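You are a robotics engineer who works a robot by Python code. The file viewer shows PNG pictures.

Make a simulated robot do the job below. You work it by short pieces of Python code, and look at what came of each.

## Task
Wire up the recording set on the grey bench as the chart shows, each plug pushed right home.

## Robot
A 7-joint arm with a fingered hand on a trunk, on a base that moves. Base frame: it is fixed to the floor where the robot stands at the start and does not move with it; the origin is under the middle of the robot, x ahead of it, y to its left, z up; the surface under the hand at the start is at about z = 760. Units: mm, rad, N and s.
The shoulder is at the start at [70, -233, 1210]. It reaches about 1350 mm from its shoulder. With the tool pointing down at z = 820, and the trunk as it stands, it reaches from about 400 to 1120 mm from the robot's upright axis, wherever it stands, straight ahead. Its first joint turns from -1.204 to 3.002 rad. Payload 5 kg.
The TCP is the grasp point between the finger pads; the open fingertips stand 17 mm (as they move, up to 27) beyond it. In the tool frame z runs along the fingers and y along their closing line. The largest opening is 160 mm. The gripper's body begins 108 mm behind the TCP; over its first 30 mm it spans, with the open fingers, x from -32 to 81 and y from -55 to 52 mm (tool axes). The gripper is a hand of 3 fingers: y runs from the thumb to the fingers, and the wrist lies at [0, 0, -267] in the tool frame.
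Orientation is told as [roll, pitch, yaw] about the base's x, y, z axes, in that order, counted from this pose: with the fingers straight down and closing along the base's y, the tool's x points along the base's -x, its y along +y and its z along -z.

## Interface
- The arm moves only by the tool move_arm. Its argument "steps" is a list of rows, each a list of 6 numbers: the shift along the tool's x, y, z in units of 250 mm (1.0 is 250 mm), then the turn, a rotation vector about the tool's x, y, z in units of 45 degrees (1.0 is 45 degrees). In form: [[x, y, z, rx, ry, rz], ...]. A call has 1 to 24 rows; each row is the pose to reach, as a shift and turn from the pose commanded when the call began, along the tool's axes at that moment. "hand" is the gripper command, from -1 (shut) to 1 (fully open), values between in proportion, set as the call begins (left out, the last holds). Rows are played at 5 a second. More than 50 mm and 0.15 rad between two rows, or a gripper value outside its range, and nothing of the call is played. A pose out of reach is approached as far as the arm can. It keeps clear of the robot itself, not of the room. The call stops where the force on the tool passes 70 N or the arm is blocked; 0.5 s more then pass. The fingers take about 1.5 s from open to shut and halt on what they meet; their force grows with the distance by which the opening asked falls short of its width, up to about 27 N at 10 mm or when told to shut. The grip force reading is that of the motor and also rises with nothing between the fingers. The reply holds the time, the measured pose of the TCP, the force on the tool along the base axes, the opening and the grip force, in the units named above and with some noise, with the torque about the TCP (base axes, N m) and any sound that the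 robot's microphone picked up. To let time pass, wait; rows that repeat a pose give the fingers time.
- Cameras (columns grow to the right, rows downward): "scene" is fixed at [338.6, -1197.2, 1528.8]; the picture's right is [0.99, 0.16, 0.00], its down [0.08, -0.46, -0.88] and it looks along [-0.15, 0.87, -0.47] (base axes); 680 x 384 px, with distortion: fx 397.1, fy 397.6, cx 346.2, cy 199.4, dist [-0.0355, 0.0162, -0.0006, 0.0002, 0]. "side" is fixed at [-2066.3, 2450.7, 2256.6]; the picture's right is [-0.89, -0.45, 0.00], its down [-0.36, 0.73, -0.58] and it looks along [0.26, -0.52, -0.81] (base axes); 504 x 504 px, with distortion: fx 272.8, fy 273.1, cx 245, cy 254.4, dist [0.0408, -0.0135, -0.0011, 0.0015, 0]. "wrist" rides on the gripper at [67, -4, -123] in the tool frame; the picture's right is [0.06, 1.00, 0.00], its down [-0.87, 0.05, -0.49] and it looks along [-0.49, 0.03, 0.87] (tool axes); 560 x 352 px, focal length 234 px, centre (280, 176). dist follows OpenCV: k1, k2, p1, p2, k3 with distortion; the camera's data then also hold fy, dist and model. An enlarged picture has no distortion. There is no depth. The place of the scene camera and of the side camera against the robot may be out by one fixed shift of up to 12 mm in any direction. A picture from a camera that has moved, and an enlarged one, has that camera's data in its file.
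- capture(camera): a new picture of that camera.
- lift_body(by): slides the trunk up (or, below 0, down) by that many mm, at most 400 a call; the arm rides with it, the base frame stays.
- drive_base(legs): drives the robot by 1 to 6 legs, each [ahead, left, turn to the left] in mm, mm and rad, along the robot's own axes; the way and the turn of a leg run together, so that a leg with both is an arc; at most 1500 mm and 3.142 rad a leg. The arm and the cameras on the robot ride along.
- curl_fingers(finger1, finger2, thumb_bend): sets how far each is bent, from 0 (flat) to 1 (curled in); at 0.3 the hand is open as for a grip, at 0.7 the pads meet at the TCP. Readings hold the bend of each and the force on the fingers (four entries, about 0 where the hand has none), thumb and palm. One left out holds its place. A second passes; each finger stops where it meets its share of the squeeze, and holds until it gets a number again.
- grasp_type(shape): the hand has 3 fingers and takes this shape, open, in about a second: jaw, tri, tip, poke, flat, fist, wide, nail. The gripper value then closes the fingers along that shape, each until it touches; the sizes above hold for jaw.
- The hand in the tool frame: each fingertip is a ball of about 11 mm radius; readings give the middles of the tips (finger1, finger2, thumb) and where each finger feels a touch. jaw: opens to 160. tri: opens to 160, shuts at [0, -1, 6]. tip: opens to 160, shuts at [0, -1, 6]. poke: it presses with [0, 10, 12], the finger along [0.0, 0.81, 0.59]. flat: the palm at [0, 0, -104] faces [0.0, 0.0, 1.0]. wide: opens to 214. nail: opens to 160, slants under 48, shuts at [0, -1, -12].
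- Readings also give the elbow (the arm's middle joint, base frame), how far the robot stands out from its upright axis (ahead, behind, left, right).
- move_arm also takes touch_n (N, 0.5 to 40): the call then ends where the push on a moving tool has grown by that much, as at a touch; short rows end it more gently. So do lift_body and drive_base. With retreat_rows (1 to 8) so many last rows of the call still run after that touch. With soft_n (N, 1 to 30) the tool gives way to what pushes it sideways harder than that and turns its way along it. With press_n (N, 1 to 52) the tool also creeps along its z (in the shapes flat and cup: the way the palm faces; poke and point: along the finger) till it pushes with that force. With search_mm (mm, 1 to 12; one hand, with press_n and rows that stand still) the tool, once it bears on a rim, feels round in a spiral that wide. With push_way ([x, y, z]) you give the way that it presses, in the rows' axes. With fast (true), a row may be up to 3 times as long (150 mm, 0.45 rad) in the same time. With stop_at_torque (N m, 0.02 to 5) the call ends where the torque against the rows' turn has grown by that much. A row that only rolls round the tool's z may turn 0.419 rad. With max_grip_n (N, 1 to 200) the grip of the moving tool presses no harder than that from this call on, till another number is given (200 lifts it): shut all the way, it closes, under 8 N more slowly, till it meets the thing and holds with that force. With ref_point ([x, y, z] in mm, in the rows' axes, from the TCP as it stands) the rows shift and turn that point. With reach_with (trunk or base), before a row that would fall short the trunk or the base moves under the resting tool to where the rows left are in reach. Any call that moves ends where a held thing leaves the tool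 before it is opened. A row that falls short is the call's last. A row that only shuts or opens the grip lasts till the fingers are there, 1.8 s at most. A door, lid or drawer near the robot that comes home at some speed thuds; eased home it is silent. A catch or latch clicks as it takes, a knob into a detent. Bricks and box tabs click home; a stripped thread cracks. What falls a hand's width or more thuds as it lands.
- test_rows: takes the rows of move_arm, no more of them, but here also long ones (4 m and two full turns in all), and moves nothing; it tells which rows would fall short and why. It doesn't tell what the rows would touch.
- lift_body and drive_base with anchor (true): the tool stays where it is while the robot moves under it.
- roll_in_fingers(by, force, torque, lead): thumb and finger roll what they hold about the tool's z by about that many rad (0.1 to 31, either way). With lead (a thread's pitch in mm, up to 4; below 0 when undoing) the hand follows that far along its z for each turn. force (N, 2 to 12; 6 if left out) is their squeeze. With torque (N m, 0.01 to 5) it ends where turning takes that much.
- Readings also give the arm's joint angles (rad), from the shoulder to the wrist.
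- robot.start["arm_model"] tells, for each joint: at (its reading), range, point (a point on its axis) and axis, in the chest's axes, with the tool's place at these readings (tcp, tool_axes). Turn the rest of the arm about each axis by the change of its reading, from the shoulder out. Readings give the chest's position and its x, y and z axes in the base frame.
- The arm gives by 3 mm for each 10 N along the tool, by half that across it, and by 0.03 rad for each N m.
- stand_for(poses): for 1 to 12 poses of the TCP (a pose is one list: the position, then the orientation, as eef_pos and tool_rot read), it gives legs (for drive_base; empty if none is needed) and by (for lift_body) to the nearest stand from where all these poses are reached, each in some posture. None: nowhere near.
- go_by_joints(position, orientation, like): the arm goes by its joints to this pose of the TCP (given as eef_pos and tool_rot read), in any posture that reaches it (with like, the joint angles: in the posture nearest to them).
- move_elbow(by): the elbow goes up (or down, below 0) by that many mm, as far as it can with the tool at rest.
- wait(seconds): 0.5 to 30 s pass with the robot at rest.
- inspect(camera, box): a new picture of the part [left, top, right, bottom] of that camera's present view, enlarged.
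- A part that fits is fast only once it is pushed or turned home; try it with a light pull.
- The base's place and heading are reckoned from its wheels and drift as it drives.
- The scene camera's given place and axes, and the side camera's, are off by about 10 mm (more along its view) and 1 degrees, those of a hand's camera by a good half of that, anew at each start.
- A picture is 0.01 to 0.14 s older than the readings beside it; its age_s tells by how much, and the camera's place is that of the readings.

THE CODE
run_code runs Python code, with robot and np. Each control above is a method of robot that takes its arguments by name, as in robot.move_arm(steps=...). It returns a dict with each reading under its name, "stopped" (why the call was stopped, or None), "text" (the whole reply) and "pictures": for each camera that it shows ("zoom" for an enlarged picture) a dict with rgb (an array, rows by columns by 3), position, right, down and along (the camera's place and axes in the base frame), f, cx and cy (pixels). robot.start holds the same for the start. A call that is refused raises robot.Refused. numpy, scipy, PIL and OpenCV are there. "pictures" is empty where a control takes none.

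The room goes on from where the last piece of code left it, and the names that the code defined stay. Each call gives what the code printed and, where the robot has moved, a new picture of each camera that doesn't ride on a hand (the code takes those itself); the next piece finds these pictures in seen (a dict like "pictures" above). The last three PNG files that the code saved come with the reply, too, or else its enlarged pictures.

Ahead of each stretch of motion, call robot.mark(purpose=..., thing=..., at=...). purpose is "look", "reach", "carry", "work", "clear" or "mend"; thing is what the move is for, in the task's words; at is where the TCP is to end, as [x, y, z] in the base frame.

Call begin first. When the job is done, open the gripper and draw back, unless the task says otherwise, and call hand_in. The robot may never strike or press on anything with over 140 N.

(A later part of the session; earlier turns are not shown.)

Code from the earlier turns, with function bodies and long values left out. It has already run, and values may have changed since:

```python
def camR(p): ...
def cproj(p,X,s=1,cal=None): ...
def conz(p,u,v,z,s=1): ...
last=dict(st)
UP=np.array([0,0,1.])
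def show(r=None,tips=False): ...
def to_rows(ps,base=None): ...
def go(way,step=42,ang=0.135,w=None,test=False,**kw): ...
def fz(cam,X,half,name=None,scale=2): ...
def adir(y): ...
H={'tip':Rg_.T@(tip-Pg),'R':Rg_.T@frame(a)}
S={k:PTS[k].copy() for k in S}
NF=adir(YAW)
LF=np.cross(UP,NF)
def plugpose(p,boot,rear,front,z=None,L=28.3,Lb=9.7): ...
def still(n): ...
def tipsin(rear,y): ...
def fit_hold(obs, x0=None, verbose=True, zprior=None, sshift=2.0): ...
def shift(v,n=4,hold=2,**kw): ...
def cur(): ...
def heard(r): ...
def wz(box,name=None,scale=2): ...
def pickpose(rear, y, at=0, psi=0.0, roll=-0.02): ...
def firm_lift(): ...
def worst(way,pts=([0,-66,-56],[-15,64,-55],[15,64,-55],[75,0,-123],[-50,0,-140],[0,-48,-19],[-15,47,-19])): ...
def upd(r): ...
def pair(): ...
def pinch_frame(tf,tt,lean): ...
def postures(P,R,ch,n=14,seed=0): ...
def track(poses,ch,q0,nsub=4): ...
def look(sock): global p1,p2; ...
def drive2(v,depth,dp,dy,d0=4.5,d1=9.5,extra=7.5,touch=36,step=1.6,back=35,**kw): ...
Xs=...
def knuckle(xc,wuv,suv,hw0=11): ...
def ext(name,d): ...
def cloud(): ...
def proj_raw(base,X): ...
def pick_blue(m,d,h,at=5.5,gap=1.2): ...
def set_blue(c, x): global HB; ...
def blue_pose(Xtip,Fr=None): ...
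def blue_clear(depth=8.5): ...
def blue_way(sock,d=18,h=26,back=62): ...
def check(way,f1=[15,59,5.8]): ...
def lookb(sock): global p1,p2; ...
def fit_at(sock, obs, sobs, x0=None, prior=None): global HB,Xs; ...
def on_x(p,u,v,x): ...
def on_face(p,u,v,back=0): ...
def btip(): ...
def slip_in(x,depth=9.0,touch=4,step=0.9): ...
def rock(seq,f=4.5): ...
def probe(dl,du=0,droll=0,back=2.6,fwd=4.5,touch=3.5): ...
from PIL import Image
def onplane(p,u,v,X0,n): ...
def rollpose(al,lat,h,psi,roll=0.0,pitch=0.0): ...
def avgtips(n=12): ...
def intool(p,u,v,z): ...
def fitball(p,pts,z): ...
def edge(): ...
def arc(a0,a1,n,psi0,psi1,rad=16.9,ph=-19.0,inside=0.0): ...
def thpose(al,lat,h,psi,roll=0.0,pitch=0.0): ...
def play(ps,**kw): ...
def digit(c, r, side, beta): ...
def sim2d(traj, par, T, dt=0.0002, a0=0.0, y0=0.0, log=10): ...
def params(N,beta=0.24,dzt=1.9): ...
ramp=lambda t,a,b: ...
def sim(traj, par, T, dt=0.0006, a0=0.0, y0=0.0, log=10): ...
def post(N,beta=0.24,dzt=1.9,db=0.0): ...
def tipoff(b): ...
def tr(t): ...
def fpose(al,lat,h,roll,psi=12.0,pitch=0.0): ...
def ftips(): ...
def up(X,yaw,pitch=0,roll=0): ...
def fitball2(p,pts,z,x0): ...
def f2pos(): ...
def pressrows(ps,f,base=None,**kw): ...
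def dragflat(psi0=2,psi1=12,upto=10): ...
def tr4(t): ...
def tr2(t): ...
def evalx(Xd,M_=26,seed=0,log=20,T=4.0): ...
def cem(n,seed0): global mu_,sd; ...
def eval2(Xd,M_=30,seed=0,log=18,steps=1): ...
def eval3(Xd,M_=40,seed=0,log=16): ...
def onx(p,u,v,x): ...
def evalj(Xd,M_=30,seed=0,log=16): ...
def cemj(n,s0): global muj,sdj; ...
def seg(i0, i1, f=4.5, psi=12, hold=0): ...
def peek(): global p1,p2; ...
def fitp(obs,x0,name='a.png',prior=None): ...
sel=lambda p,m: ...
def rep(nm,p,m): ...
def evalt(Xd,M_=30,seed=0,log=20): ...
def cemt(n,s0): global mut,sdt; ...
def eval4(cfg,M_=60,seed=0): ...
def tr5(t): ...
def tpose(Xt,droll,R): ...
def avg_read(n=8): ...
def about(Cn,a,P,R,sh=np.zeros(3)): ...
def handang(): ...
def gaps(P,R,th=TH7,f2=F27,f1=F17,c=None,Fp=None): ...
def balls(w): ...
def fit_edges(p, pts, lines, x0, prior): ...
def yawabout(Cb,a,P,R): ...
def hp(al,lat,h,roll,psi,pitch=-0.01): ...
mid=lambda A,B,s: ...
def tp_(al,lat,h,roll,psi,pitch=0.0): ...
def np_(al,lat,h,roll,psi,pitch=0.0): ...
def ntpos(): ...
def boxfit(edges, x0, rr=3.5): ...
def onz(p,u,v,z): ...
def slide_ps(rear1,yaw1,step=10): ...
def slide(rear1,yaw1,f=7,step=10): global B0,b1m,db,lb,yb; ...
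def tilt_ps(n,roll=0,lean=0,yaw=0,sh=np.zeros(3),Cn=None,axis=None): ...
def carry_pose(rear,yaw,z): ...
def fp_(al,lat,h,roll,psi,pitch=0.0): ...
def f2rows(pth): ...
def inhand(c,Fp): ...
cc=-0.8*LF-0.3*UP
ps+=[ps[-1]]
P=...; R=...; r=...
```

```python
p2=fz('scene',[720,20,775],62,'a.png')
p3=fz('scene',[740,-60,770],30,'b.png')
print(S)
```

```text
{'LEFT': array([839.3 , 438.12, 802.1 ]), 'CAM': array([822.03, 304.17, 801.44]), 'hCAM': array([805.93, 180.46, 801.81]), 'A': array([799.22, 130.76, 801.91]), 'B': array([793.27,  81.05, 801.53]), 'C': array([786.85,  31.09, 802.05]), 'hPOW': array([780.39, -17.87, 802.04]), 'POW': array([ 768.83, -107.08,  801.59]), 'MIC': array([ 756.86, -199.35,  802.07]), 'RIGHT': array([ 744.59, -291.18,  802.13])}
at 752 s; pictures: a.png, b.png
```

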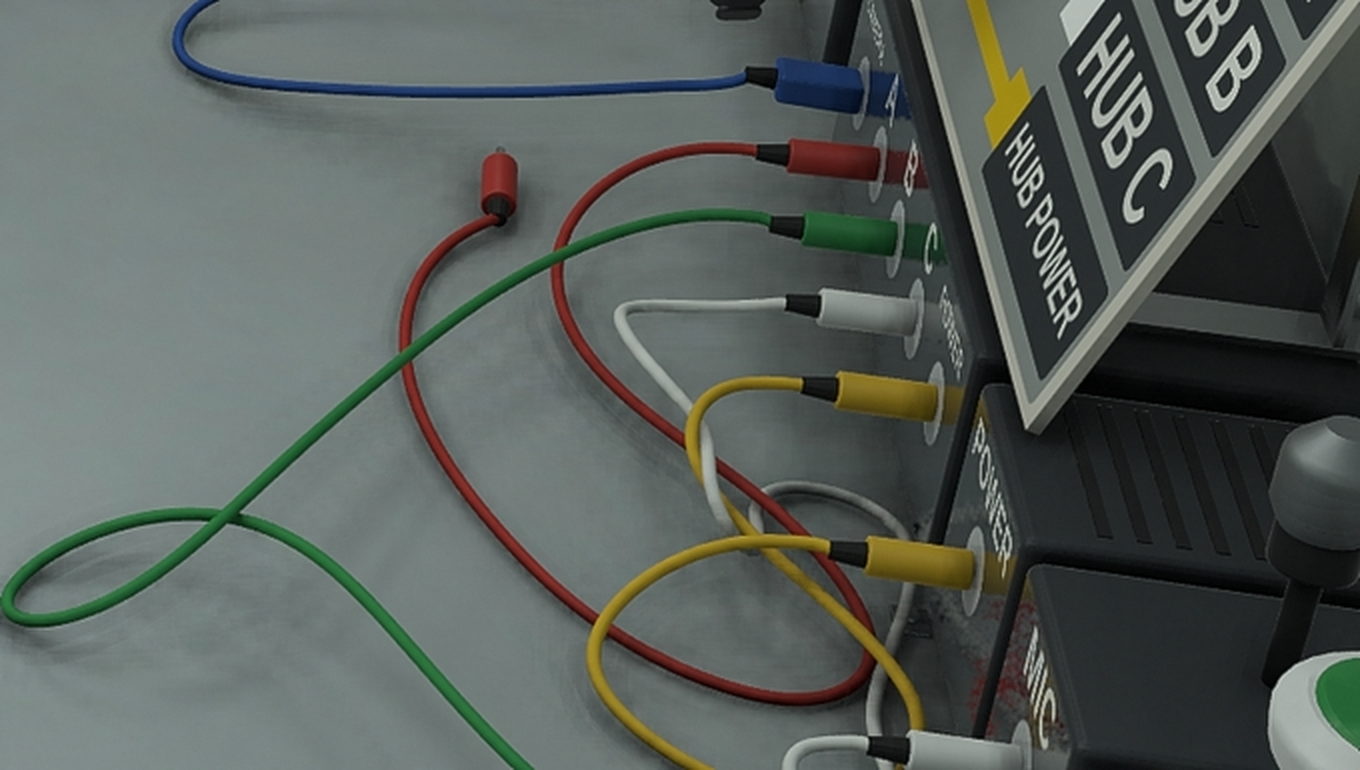

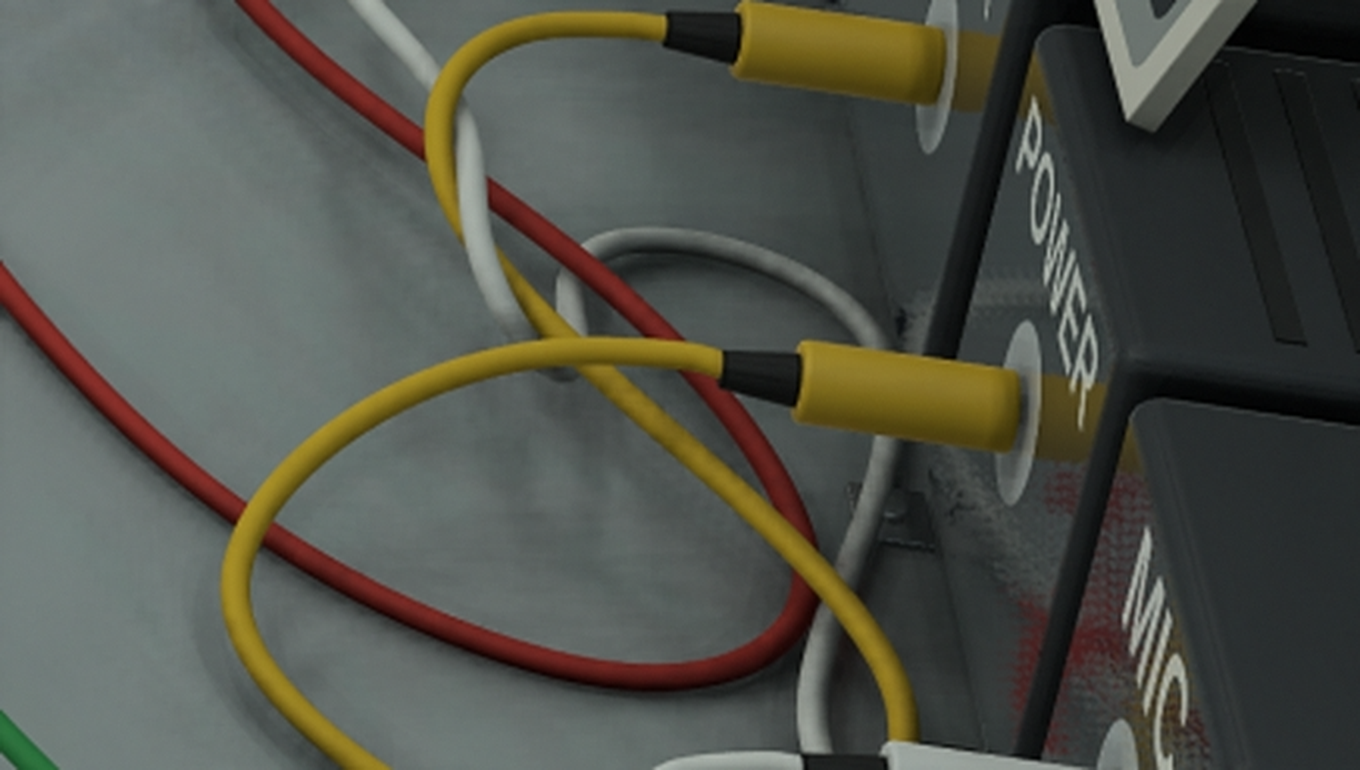

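```python
p1=wz([200,5,310,75],'c.png')
pw=wz(None)
rear,y=plugpose(pw,(440,52),(467,60),(543,77))
T,Rg=pickpose(rear,y,-1.5,0,-0.045)
P,R=cur()
way=[(np.array([722,178,858.]),mid((P,R),(T,Rg),0.45)[1]),(T+[4,2,62],mid((P,R),(T,Rg),0.92)[1]),(T+[0,0,30],Rg)]
go(way,test=True); worst(way)
print(T)
```

```text
rear [686.54 147.09 765.3 ] yaw 80.8 boot 10.1 body 29.1
11 every row is in reach
fingertips at the last pose, as now bent (base frame): [[660.0, 123.0, 782.0], [664.0, 153.0, 782.0], [708.0, 131.0, 786.0]]
least gap (centre) 50.2 [0, -66, -56] [749.09 134.18 855.78]
[686.06 145.65 758.9 ]
at 752 s; pictures: scene, side, c.png
```

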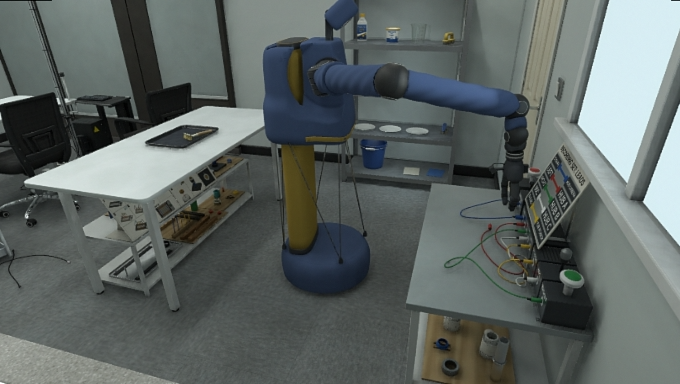

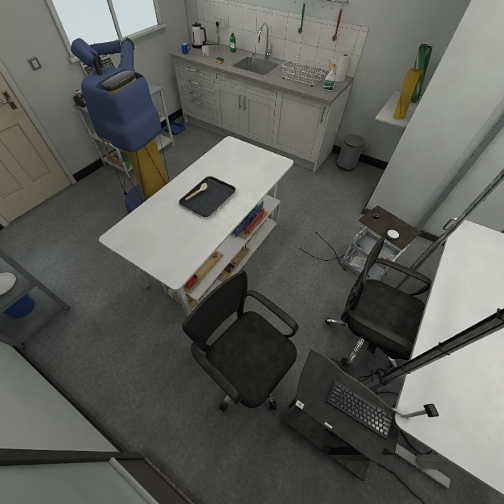

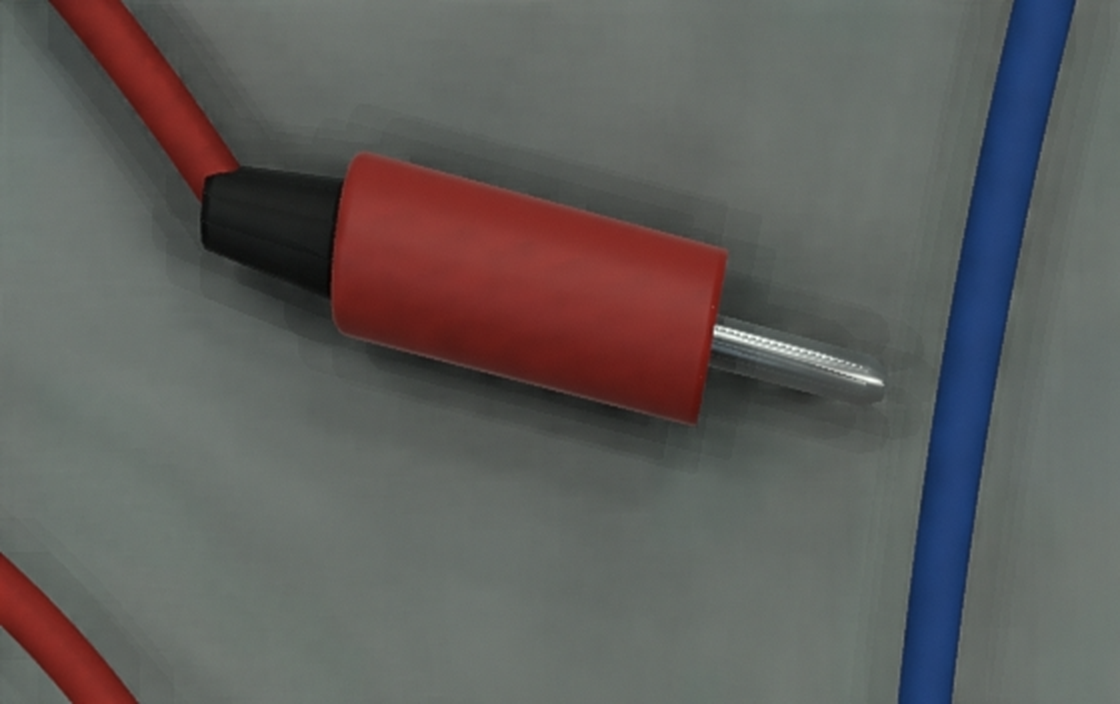

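```python
rear,y=plugpose(p1,(204,210),(345,245),(712,337))
ps_=fz('scene',[715,180,780],36)
def mask(p,col):
    a=np.array(Image.fromarray(p['rgb']).resize((p['rgb'].shape[1]*2,p['rgb'].shape[0]*2),Image.LANCZOS)).astype(int)
    if col=='r': return (a[...,0]>a[...,1]*1.7)&(a[...,0]>70)
    if col=='b': return (a[...,2]>a[...,0]*1.8)&(a[...,2]>70)
    return (a[...,1]>a[...,0]*1.8)&(a[...,1]>a[...,2]*1.3)&(a[...,1]>60)
from scipy.ndimage import distance_transform_edt
def lead3d(uvs,col):
    dt=distance_transform_edt(mask(ps_,col)); out=[]
    for u,v in uvs:
        best=[]
        for z in np.arange(761,815,0.5):
            X=conz(pw,u,v,z,2); q=cproj(ps_,X+camR(ps_)@np.array([-2.5,0,0]),2); i,j=int(round(q[1])),int(round(q[0]))
            if 0<=i<dt.shape[0] and 0<=j<dt.shape[1] and dt[i,j]>4: best.append(X)
        print(col,(u,v),[b.round(0) for b in best[::max(1,len(best)//3)]]); 
        if best: out.append(np.mean(best,0))
    return np.array(out)
LR=lead3d([(450,270),(455,220),(443,183),(420,148),(385,113),(340,88),(290,74)],'r')
LB=lead3d([(570,270),(578,200),(582,150),(590,80),(605,10)],'b')
LG=lead3d([(320,240),(303,180),(270,115),(235,70),(190,20)],'g')
```

```text
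rear [686.34 146.68 765.3 ] yaw 80.5 boot 10.4 body 28.0
r (450, 270) [array([758., 140., 799.]), array([757., 140., 800.])]
r (455, 220) [array([739., 143., 794.]), array([738., 143., 794.])]
r (443, 183) [array([726., 139., 790.]), array([726., 139., 790.]), array([726., 139., 790.])]
r (420, 148) [array([715., 130., 785.]), array([714., 130., 786.]), array([714., 131., 786.]), array([714., 131., 786.])]
r (385, 113) [array([704., 117., 778.]), array([704., 118., 780.]), array([704., 118., 780.]), array([704., 118., 782.])]
r (340, 88) [array([699.,  96., 761.]), array([699.,  97., 764.]), array([698.,  98., 768.]), array([698., 100., 772.])]
r (290, 74) [array([694.,  82., 770.]), array([694.,  83., 773.]), array([693.,  85., 776.]), array([693.,  86., 779.])]
b (570, 270) [array([757., 189., 796.]), array([757., 189., 796.]), array([757., 189., 797.])]
b (578, 200) [array([729., 191., 792.]), array([729., 191., 792.])]
b (582, 150) [array([712., 191., 790.]), array([711., 191., 790.])]
b (590, 80) [array([689., 192., 786.]), array([689., 192., 786.]), array([689., 192., 787.])]
b (605, 10) [array([669., 196., 782.]), array([669., 196., 783.]), array([669., 196., 784.])]
g (320, 240) [array([746.,  92., 800.]), array([746.,  92., 801.]), array([746.,  92., 802.])]
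g (303, 180) [array([725.,  90., 798.]), array([724.,  90., 798.])]
g (270, 115) [array([704.,  82., 794.]), array([704.,  83., 794.])]
g (235, 70) [array([692.,  74., 792.]), array([691.,  74., 792.])]
g (190, 20) [array([679.,  64., 790.]), array([679.,  64., 790.]), array([678.,  64., 790.])]
at 752 s; pictures: 1731_zoom.png
```

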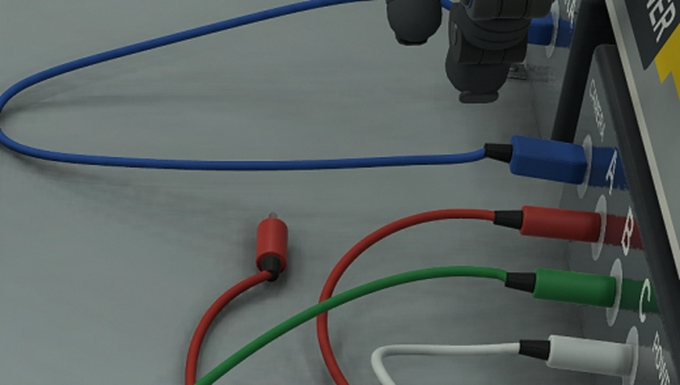

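```python
T,Rg=pickpose(rear,y,-0.5,np.radians(10),-0.045)
robot.mark(purpose='reach',thing='red plug',at=[float(v) for v in T])
r=upd(robot.grasp_type(shape='nail')); show()
P,R=cur()
way=[(np.array([716,176,858.]),mid((P,R),(T,Rg),0.4)[1]),(T+[3,16,66],mid((P,R),(T,Rg),0.93)[1]),(T+[0,13,26],Rg)]
r=go(way,step=24,w=24,max_grip_n=200)
p1=wz([200,70,370,200],'a.png')
p2=fz('scene',[715,160,780],30,'b.png')
```

```text
t 752.8 pos [749.8, 174.1, 857.7] rot [0.029, -0.103, -0.017] F [0.0, 0.2, 0.0] T [-0.01, 0.0, 0.01] w 158.4 grip 0.0 stop None
   q [1.88, 1.0, -2.114, 1.293, -1.234, 0.223, 0.312] tips [[14.6, 86.6, 7.1], [-15.3, 88.6, 6.7], [-0.2, -89.7, 5.6]] ff [0.0, 0.0, 0.0, 0.0, 0.1, 0.0]
t 755.9 pos [685.3, 147.7, 785.7] rot [-0.046, 0.013, 1.577] F [1.2, 0.4, -0.8] T [-0.01, 0.01, 0.0] w 24.4 grip 0.0 stop None
   q [1.857, 1.063, -2.204, 1.386, -1.178, 0.171, -1.257] tips [[15.2, 23.1, -12.0], [-15.1, 23.3, -11.5], [0.1, -24.8, -13.0]] ff [0.0, 0.0, 0.0, 0.1, 0.0, 0.0]
at 756 s; pictures: scene, side, a.png, b.png
```

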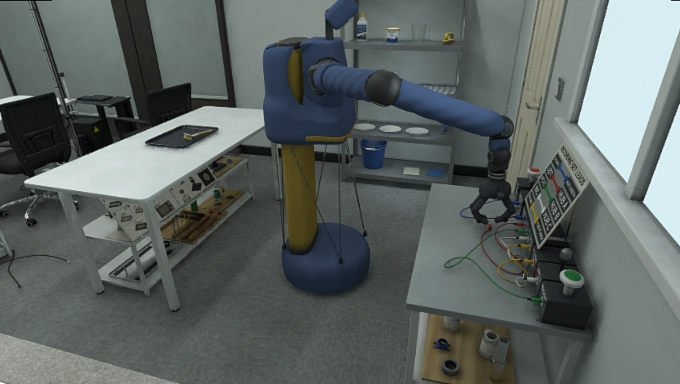

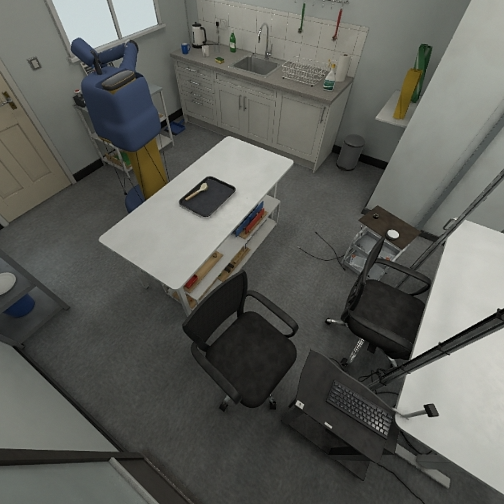

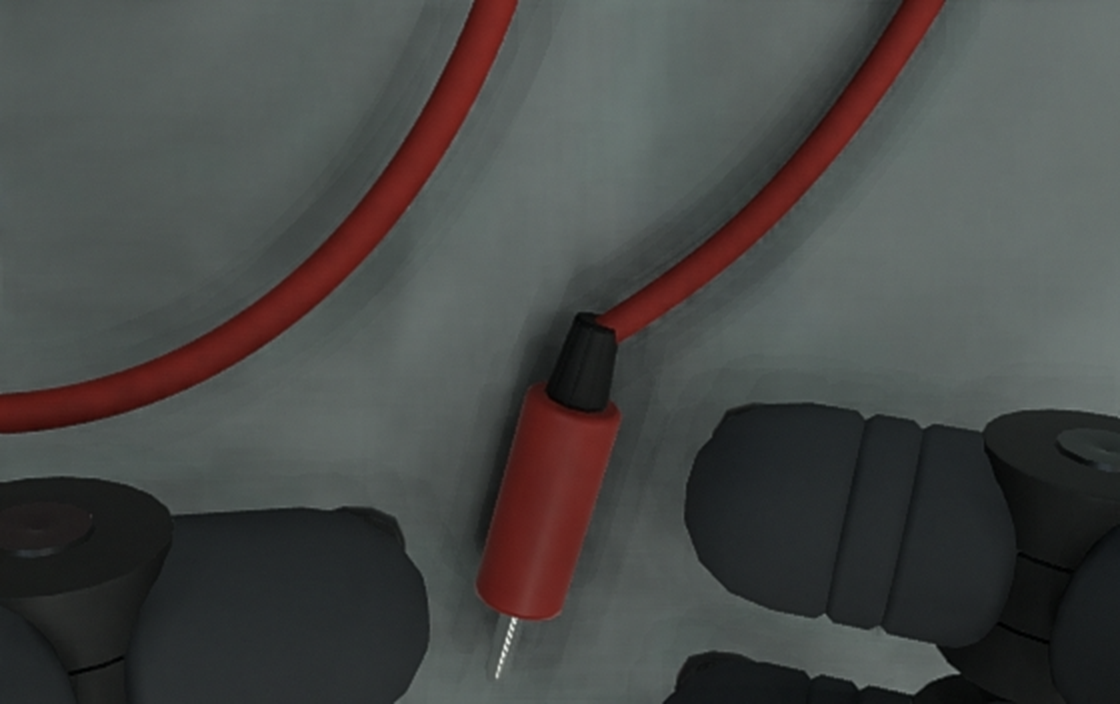

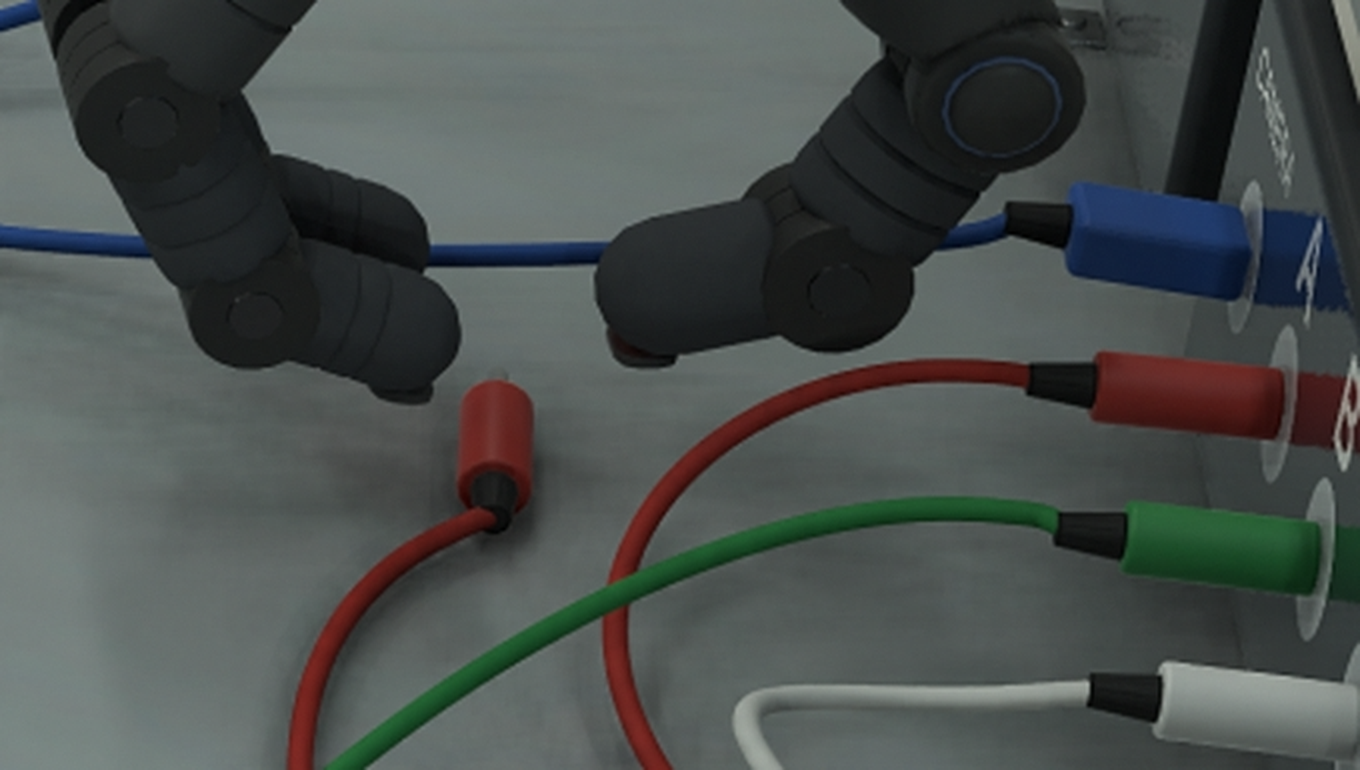

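```python
rear,y=plugpose(p1,(596,318),(575,400),(519,600))
T,Rg=pickpose(rear,y,-0.5,np.radians(9),-0.04)
r=go([(T+[0,12.5,12],Rg),(T+[0,9,4.5],Rg),(T+[0,0,2.2],Rg)],step=8)
upd(robot.move_arm(steps=still(4),press_n=3,push_way=[float(v) for v in cur()[1].T@-UP])); show(); tipsin(rear,y)
p1=wz([200,110,370,240],'a.png')
p2=fz('scene',[715,160,780],30,'b.png')
```

```text
rear [685.29 147.99 765.3 ] yaw 80.5 boot 10.5 body 29.0
t 757.2 pos [682.6, 137.2, 759.2] rot [-0.045, -0.001, 1.572] F [0.5, 0.6, 1.4] T [-0.04, -0.01, 0.06] w 24.5 grip 0.0 stop None
   q [1.813, 1.068, -2.201, 1.356, -1.14, 0.18, -1.274] tips [[15.2, 23.1, -12.0], [-15.1, 23.3, -11.5], [0.1, -24.8, -13.0]] ff [0.2, 0.5, 0.0, 0.1, 0.1, 0.0]
t 758.4 pos [682.4, 137.2, 759.3] rot [-0.044, 0.001, 1.57] F [-0.2, 2.4, 5.5] T [-0.04, 0.11, 0.02] w 23.7 grip 0.0 stop None
   q [1.812, 1.068, -2.201, 1.354, -1.14, 0.18, -1.276] tips [[15.2, 23.1, -12.0], [-14.8, 21.7, -12.1], [0.1, -24.8, -13.0]] ff [2.2, 2.7, 0.0, 0.1, 0.0, 0.0]
tips (along,left,height) [array([-18.51,  22.1 ,  12.  ]), array([11.31, 25.67, 12.08]), array([  4.27, -22.56,  15.08])] touch [array([-18.42,  21.4 ,   0.42]), array([11.12, 27.26,  0.6 ]), None]
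at 758 s; pictures: scene, side, a.png, b.png
```

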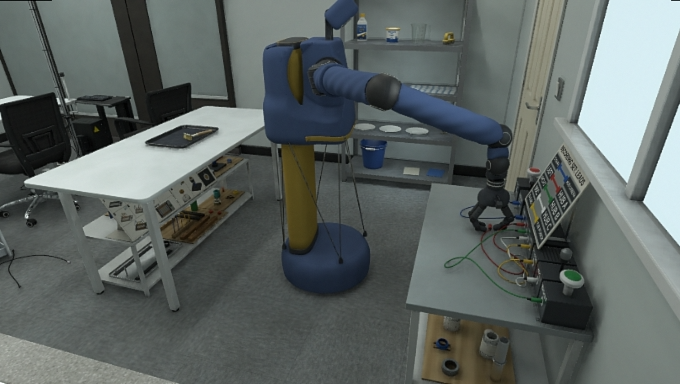

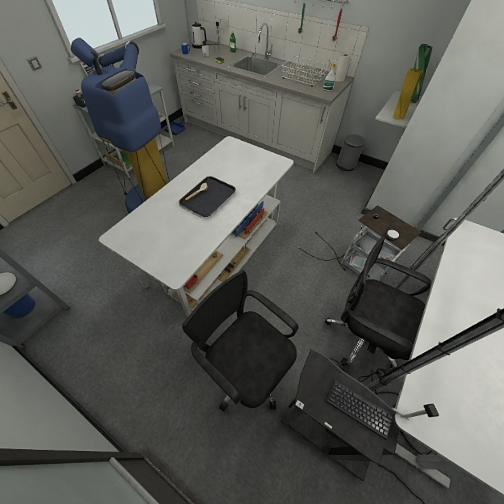

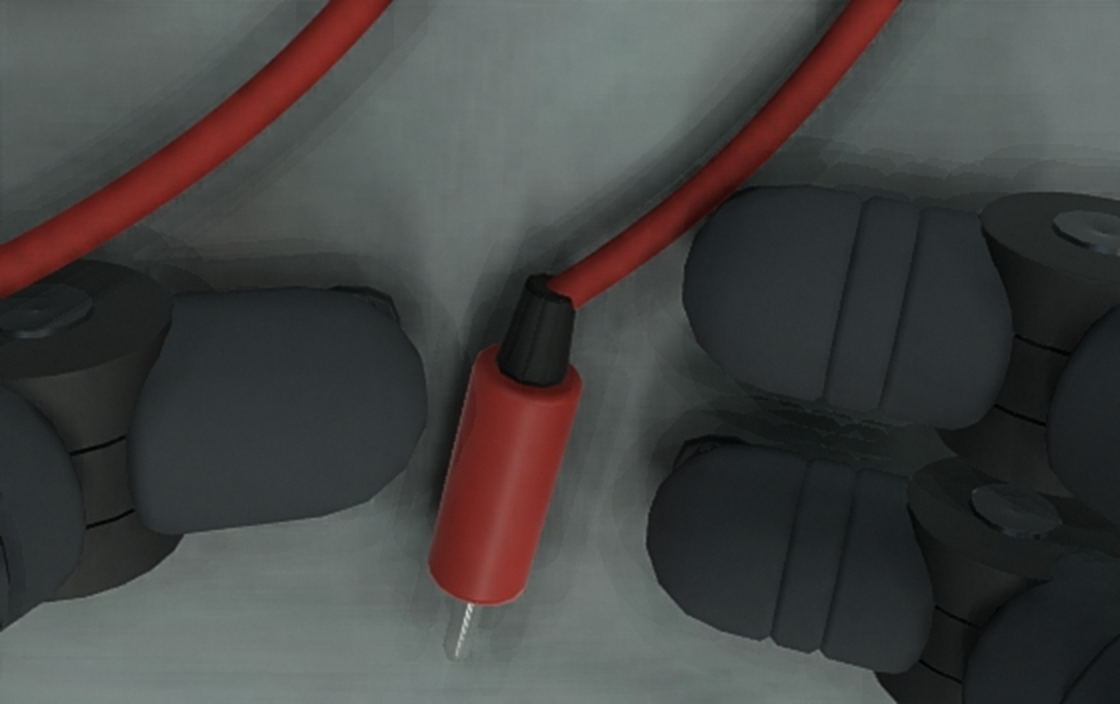

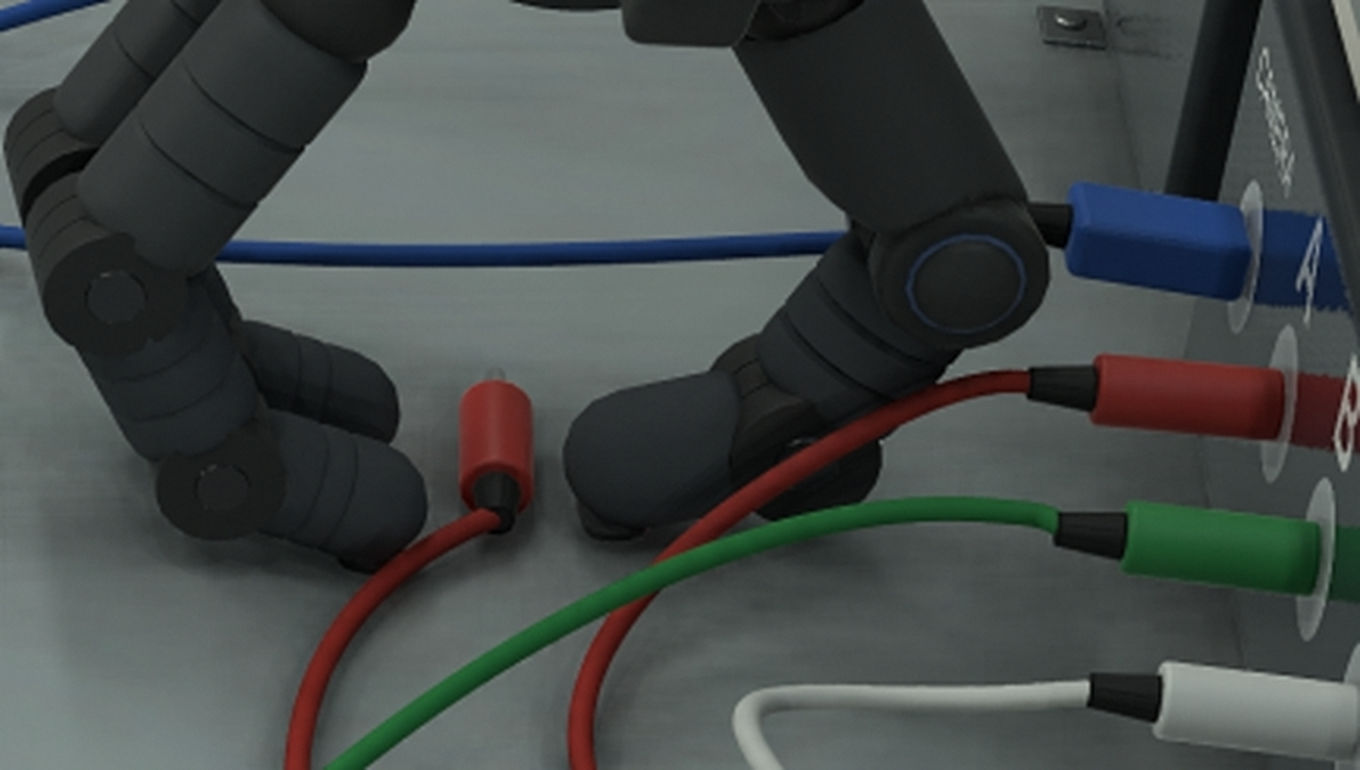

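```python
P,R=cur(); d_=-2.3*adir(y)
ps=[(P+d_*0.7,R),(P+d_,R)]+[(P+d_,R)]*3
upd(robot.move_arm(steps=to_rows(ps),hand=-1,max_grip_n=5,press_n=3)); show(); tipsin(rear,y)
p1=wz([200,110,370,240],'a.png')
```

```text
t 759.9 pos [681.6, 134.3, 758.9] rot [-0.046, 0.001, 1.569] F [-1.9, 0.5, 3.4] T [-0.02, 0.0, 0.02] w 5.2 grip 5.3 stop None
   q [1.812, 1.072, -2.201, 1.354, -1.14, 0.178, -1.278] tips [[15.5, 6.0, -11.0], [-15.3, 11.6, -12.3], [-0.2, -21.0, -13.2]] ff [2.2, 1.2, 0.0, 0.0, 2.0, 0.0]
tips (along,left,height) [array([-18.72,   5.54,  10.82]), array([10.74, 16.17, 11.81]), array([  1.18, -18.39,  14.23])] touch [array([-18.12,   4.87,   0.85]), array([13.21, 10.38,  5.08]), array([ 1.85, -9.64, 10.03])]
at 760 s; pictures: scene, side, a.png
```

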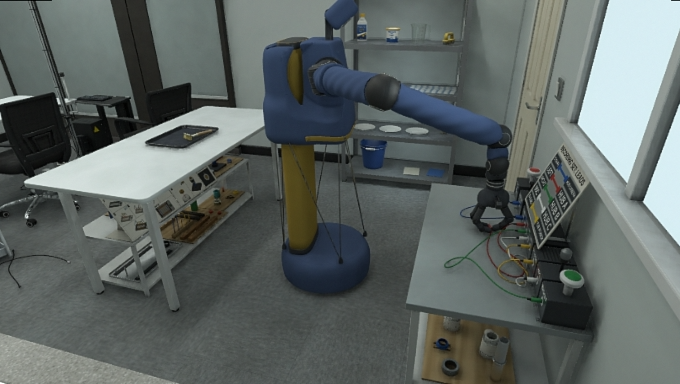

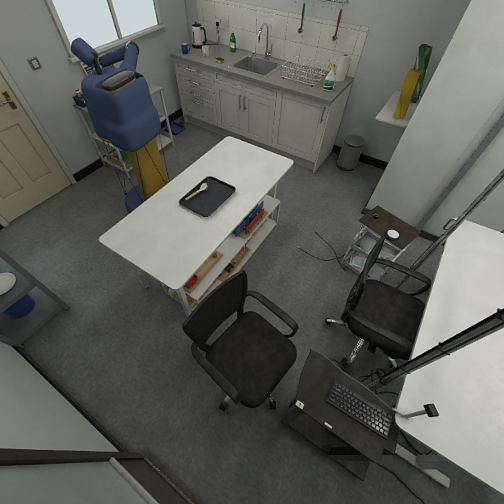

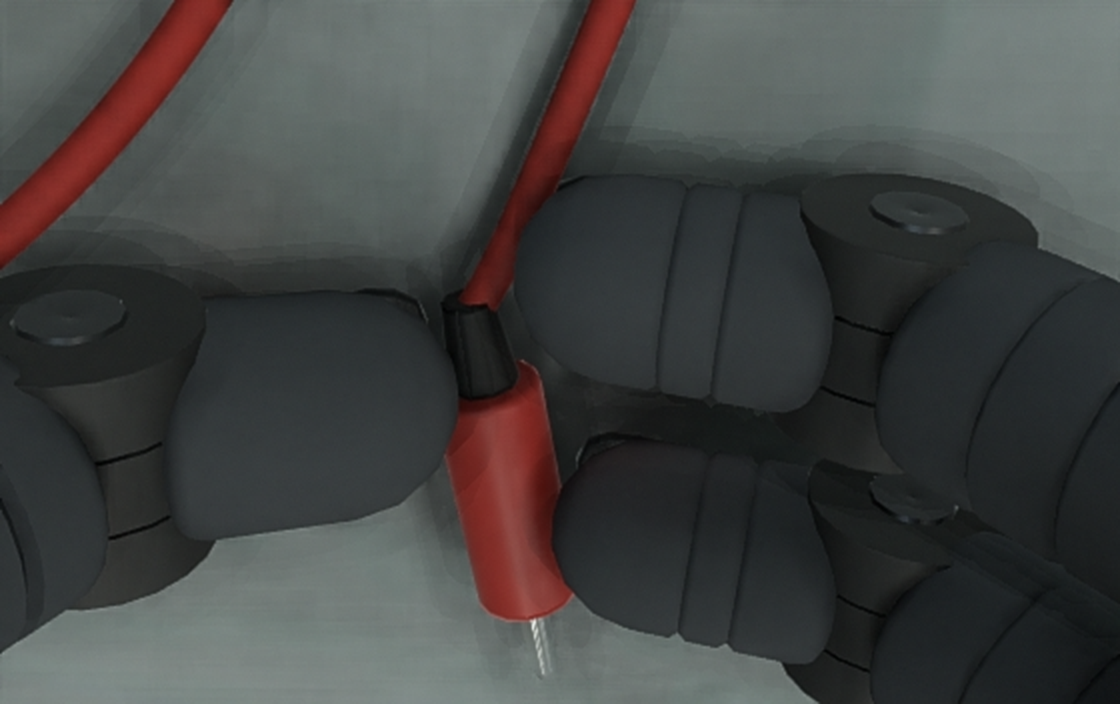

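```python
robot.mark(purpose='carry',thing='red plug to LEFT',at=[790,445,800])
firm_lift(); tipsin(rear,y)
p1=wz([200,110,370,240],'a.png')
p2=fz('scene',[690,160,780],22,'b.png')
```

```text
t 761.8 pos [681.2, 134.7, 769.5] rot [-0.046, 0.001, 1.569] F [-0.9, -0.6, 0.0] T [0.02, -0.03, 0.05] w 2.8 grip 4.0 stop None
   q [1.826, 1.073, -2.196, 1.356, -1.159, 0.18, -1.281] tips [[14.6, 7.0, -11.2], [-15.3, 11.8, -11.2], [-0.3, -18.1, -12.3]] ff [0.1, 2.8, 0.0, 0.0, 4.9, 0.0]
[None, [-16.9, 2.9, -8.5], [-2.4, -9.9, -10.0]]
tips (along,left,height) [array([-17.99,   5.88,  22.03]), array([10.74, 15.46, 21.76]), array([  0.78, -16.39,  24.26])] touch [None, array([13.78,  6.83, 19.47]), array([ 1.54, -8.07, 21.58])]
at 762 s; pictures: scene, side, a.png, b.png
```

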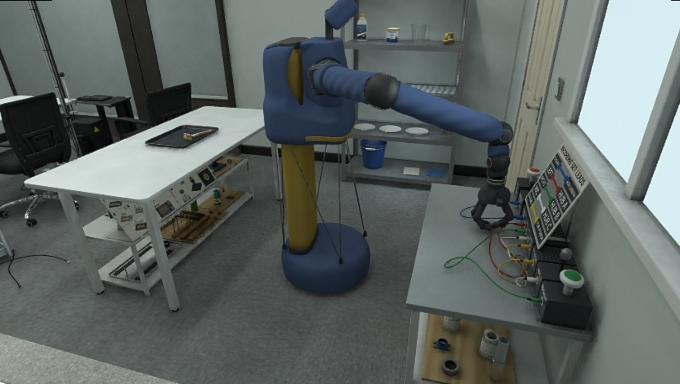

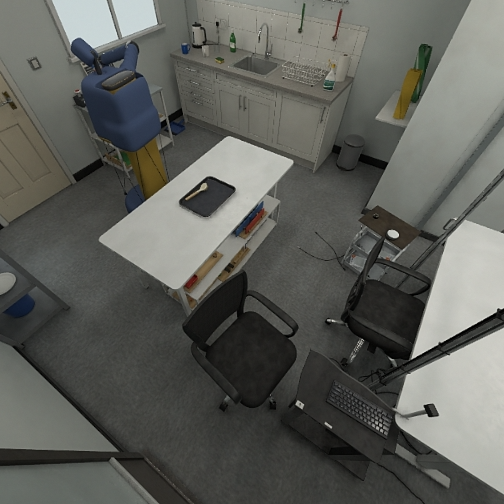

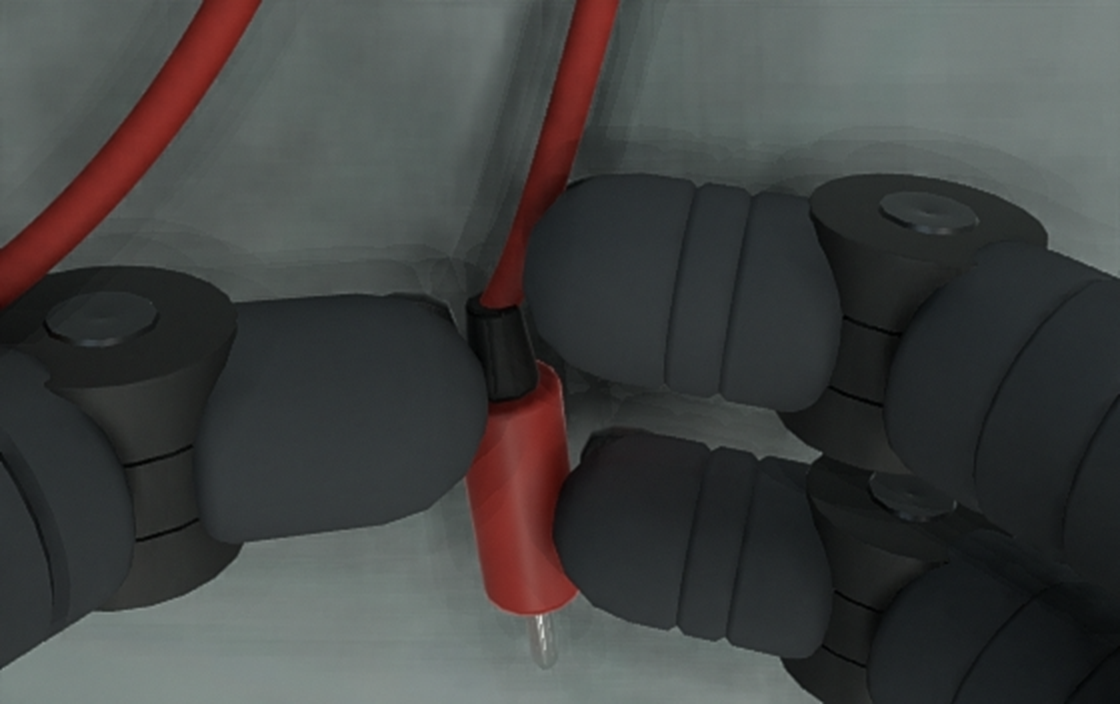

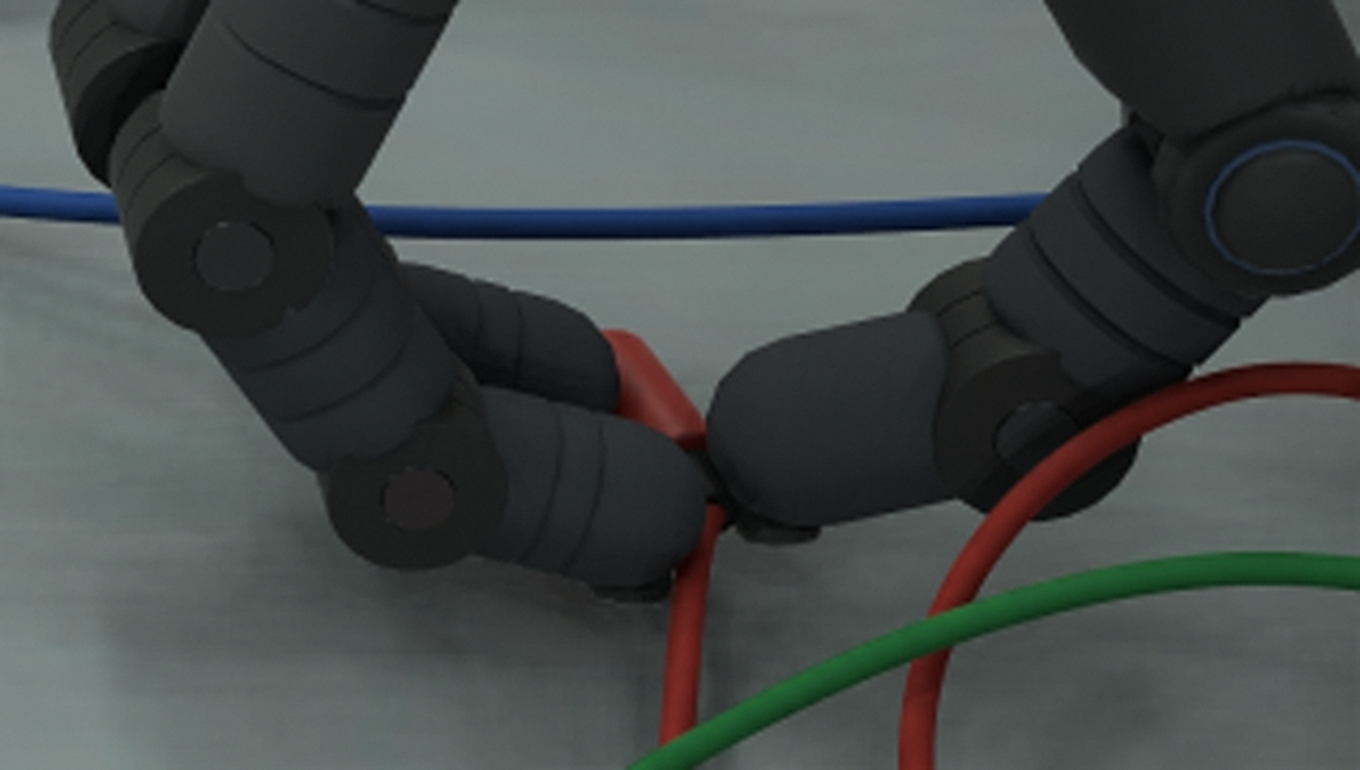

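```python
P,R=cur()
r=go([(P+[0,-1,8],R)],step=2.0,hand=-1,max_grip_n=200); print(last.get('touch'))
p1=wz([230,130,330,240],'a.png')
p2=fz('scene',[690,160,785],22,'b.png')
```

```text
t 763.0 pos [679.7, 133.7, 777.7] rot [-0.046, 0.001, 1.569] F [-0.6, -0.6, -0.6] T [0.0, 0.0, -0.02] w 2.8 grip 5.3 stop None
   q [1.836, 1.077, -2.192, 1.361, -1.169, 0.18, -1.281] tips [[14.6, 7.0, -11.2], [-15.3, 11.8, -11.2], [-0.3, -18.1, -12.3]] ff [0.1, 2.6, 0.0, 0.0, 4.8, 0.0]
[None, [-16.2, 4.0, -7.9], [-2.4, -9.7, -9.1]]
at 764 s; pictures: scene, side, a.png, b.png
```

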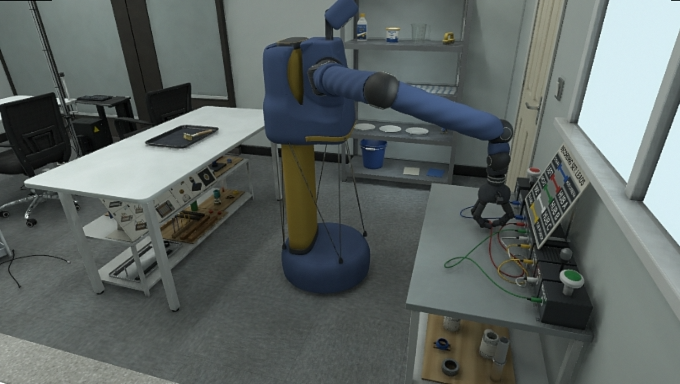

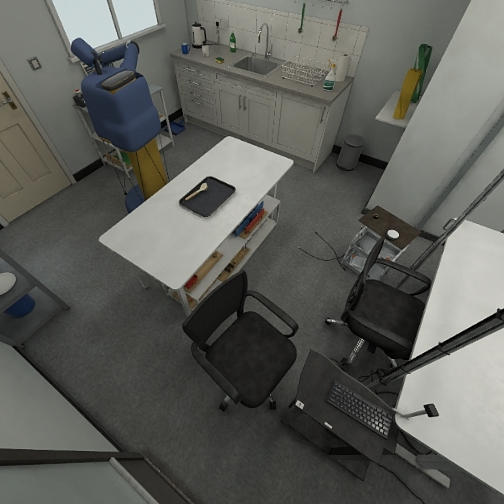

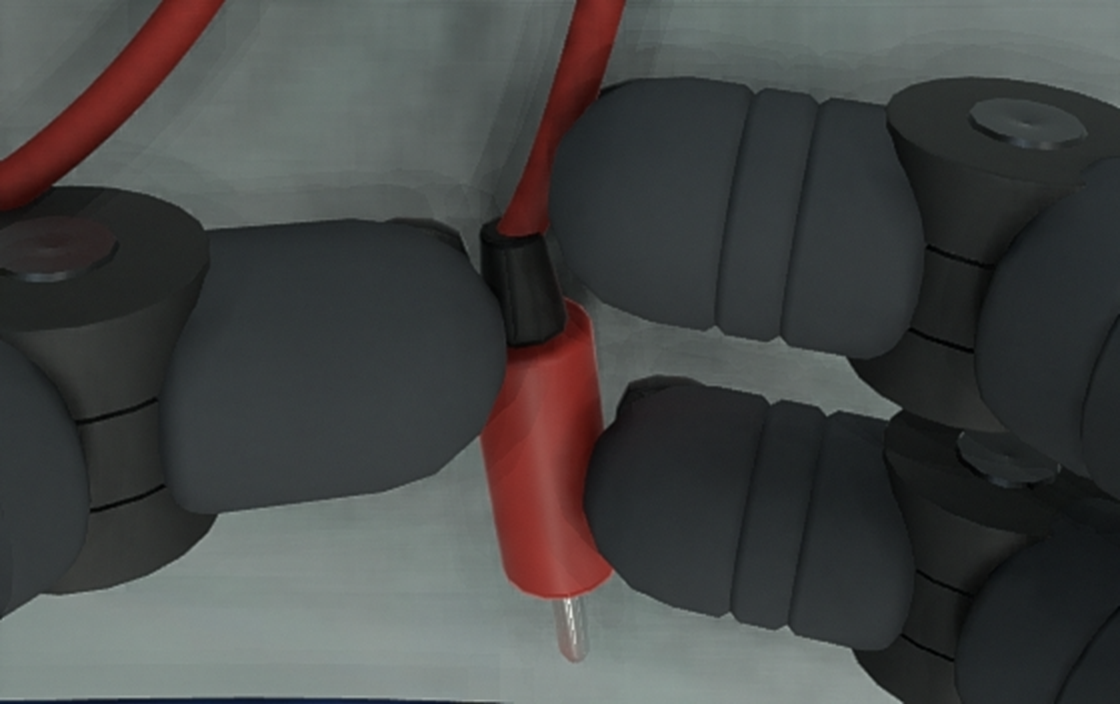

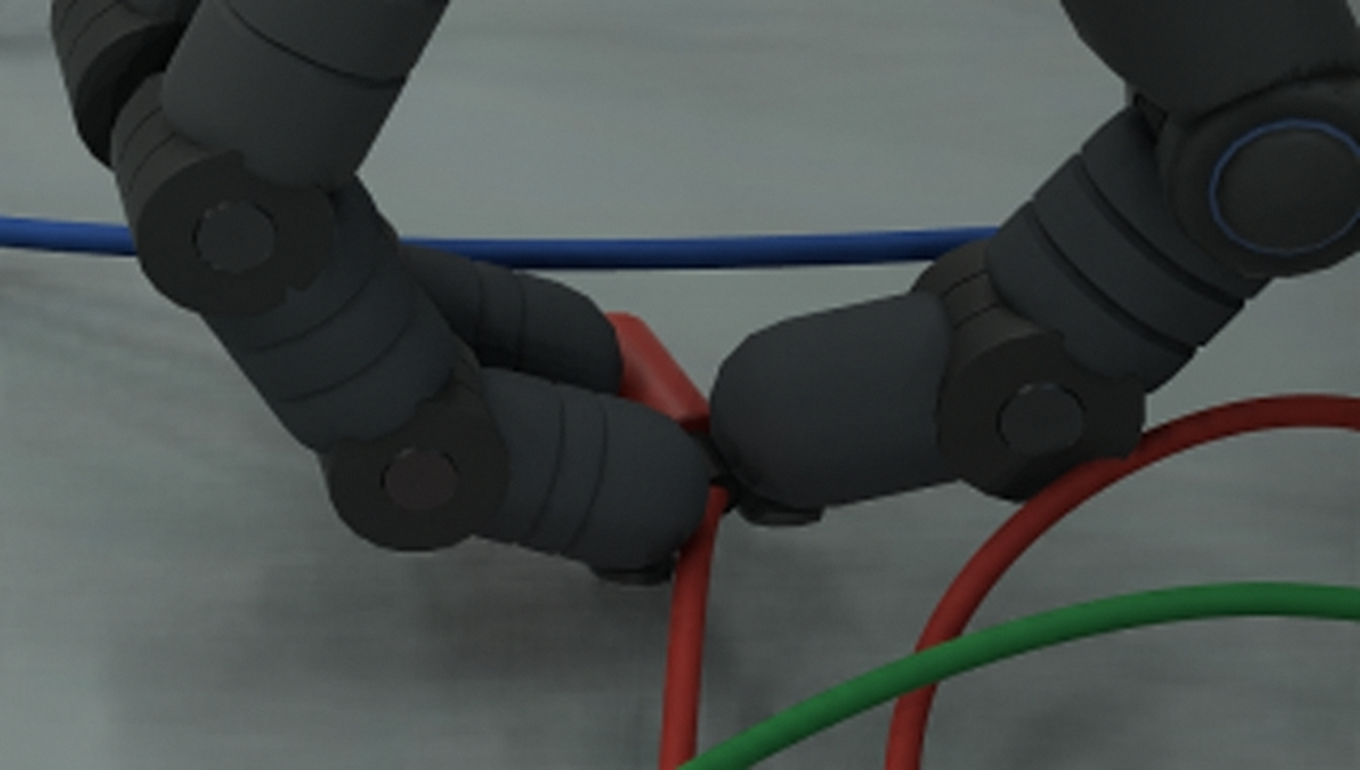

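```python
LP=13.3
tp,ax=fit_hold([(p1,573,649,1.5),(p1,560,571,LP),(p1,531,335,LP+28.3),(p1,510,228,LP+38),(p2,622,335,LP),(p2,722,492,LP+38)],zprior=(LP+25,-6.8,2.0))
print('rear in tool',tp-(LP+28.3)*ax,'at f2',tp-(LP+15)*ax, last['fingertips'],last['touch'])
# widths of the body in the wrist picture give its distance
for (ua,ub,v) in [(481,603,435),(497,611,545)]:
    d=13.0*2*p1['f']/(ub-ua); print('depth from width',d, 'model',(cur()[0]+cur()[1]@(tp-(LP+(17 if v<500 else 3))*ax)-p1['position'])@p1['along'])
print(H)
```

```text
tip [-43.17   2.55  -5.23] yaw(left) 9.5  nose-down 0.1 scene shift [1.51 0.17] res [-0.75  2.17 -0.18 -1.22 -0.87 -2.43  1.72  1.47 -1.36  0.75  1.25 -0.76  0.76  0.08  0.77]
rear in tool [-2.14 -4.32 -5.27] at f2 [-15.26  -2.13  -5.26] [[14.6, 7.0, -11.2], [-15.3, 11.8, -11.2], [-0.3, -18.1, -12.3]] [None, [-16.2, 4.0, -7.9], [-2.4, -9.7, -9.1]]
depth from width 159.8360655737705 model 141.68923899002078
depth from width 171.05263157894737 model 148.5540955543082
{'tip': array([-42.99,   5.5 ,  -6.32]), 'R': array([[-0.97,  0.22,  0.02],
       [ 0.22,  0.97,  0.03],
       [-0.01,  0.03, -1.  ]]), 'roll': 0.03}
at 764 s; pictures: none, as the robot has not moved
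```

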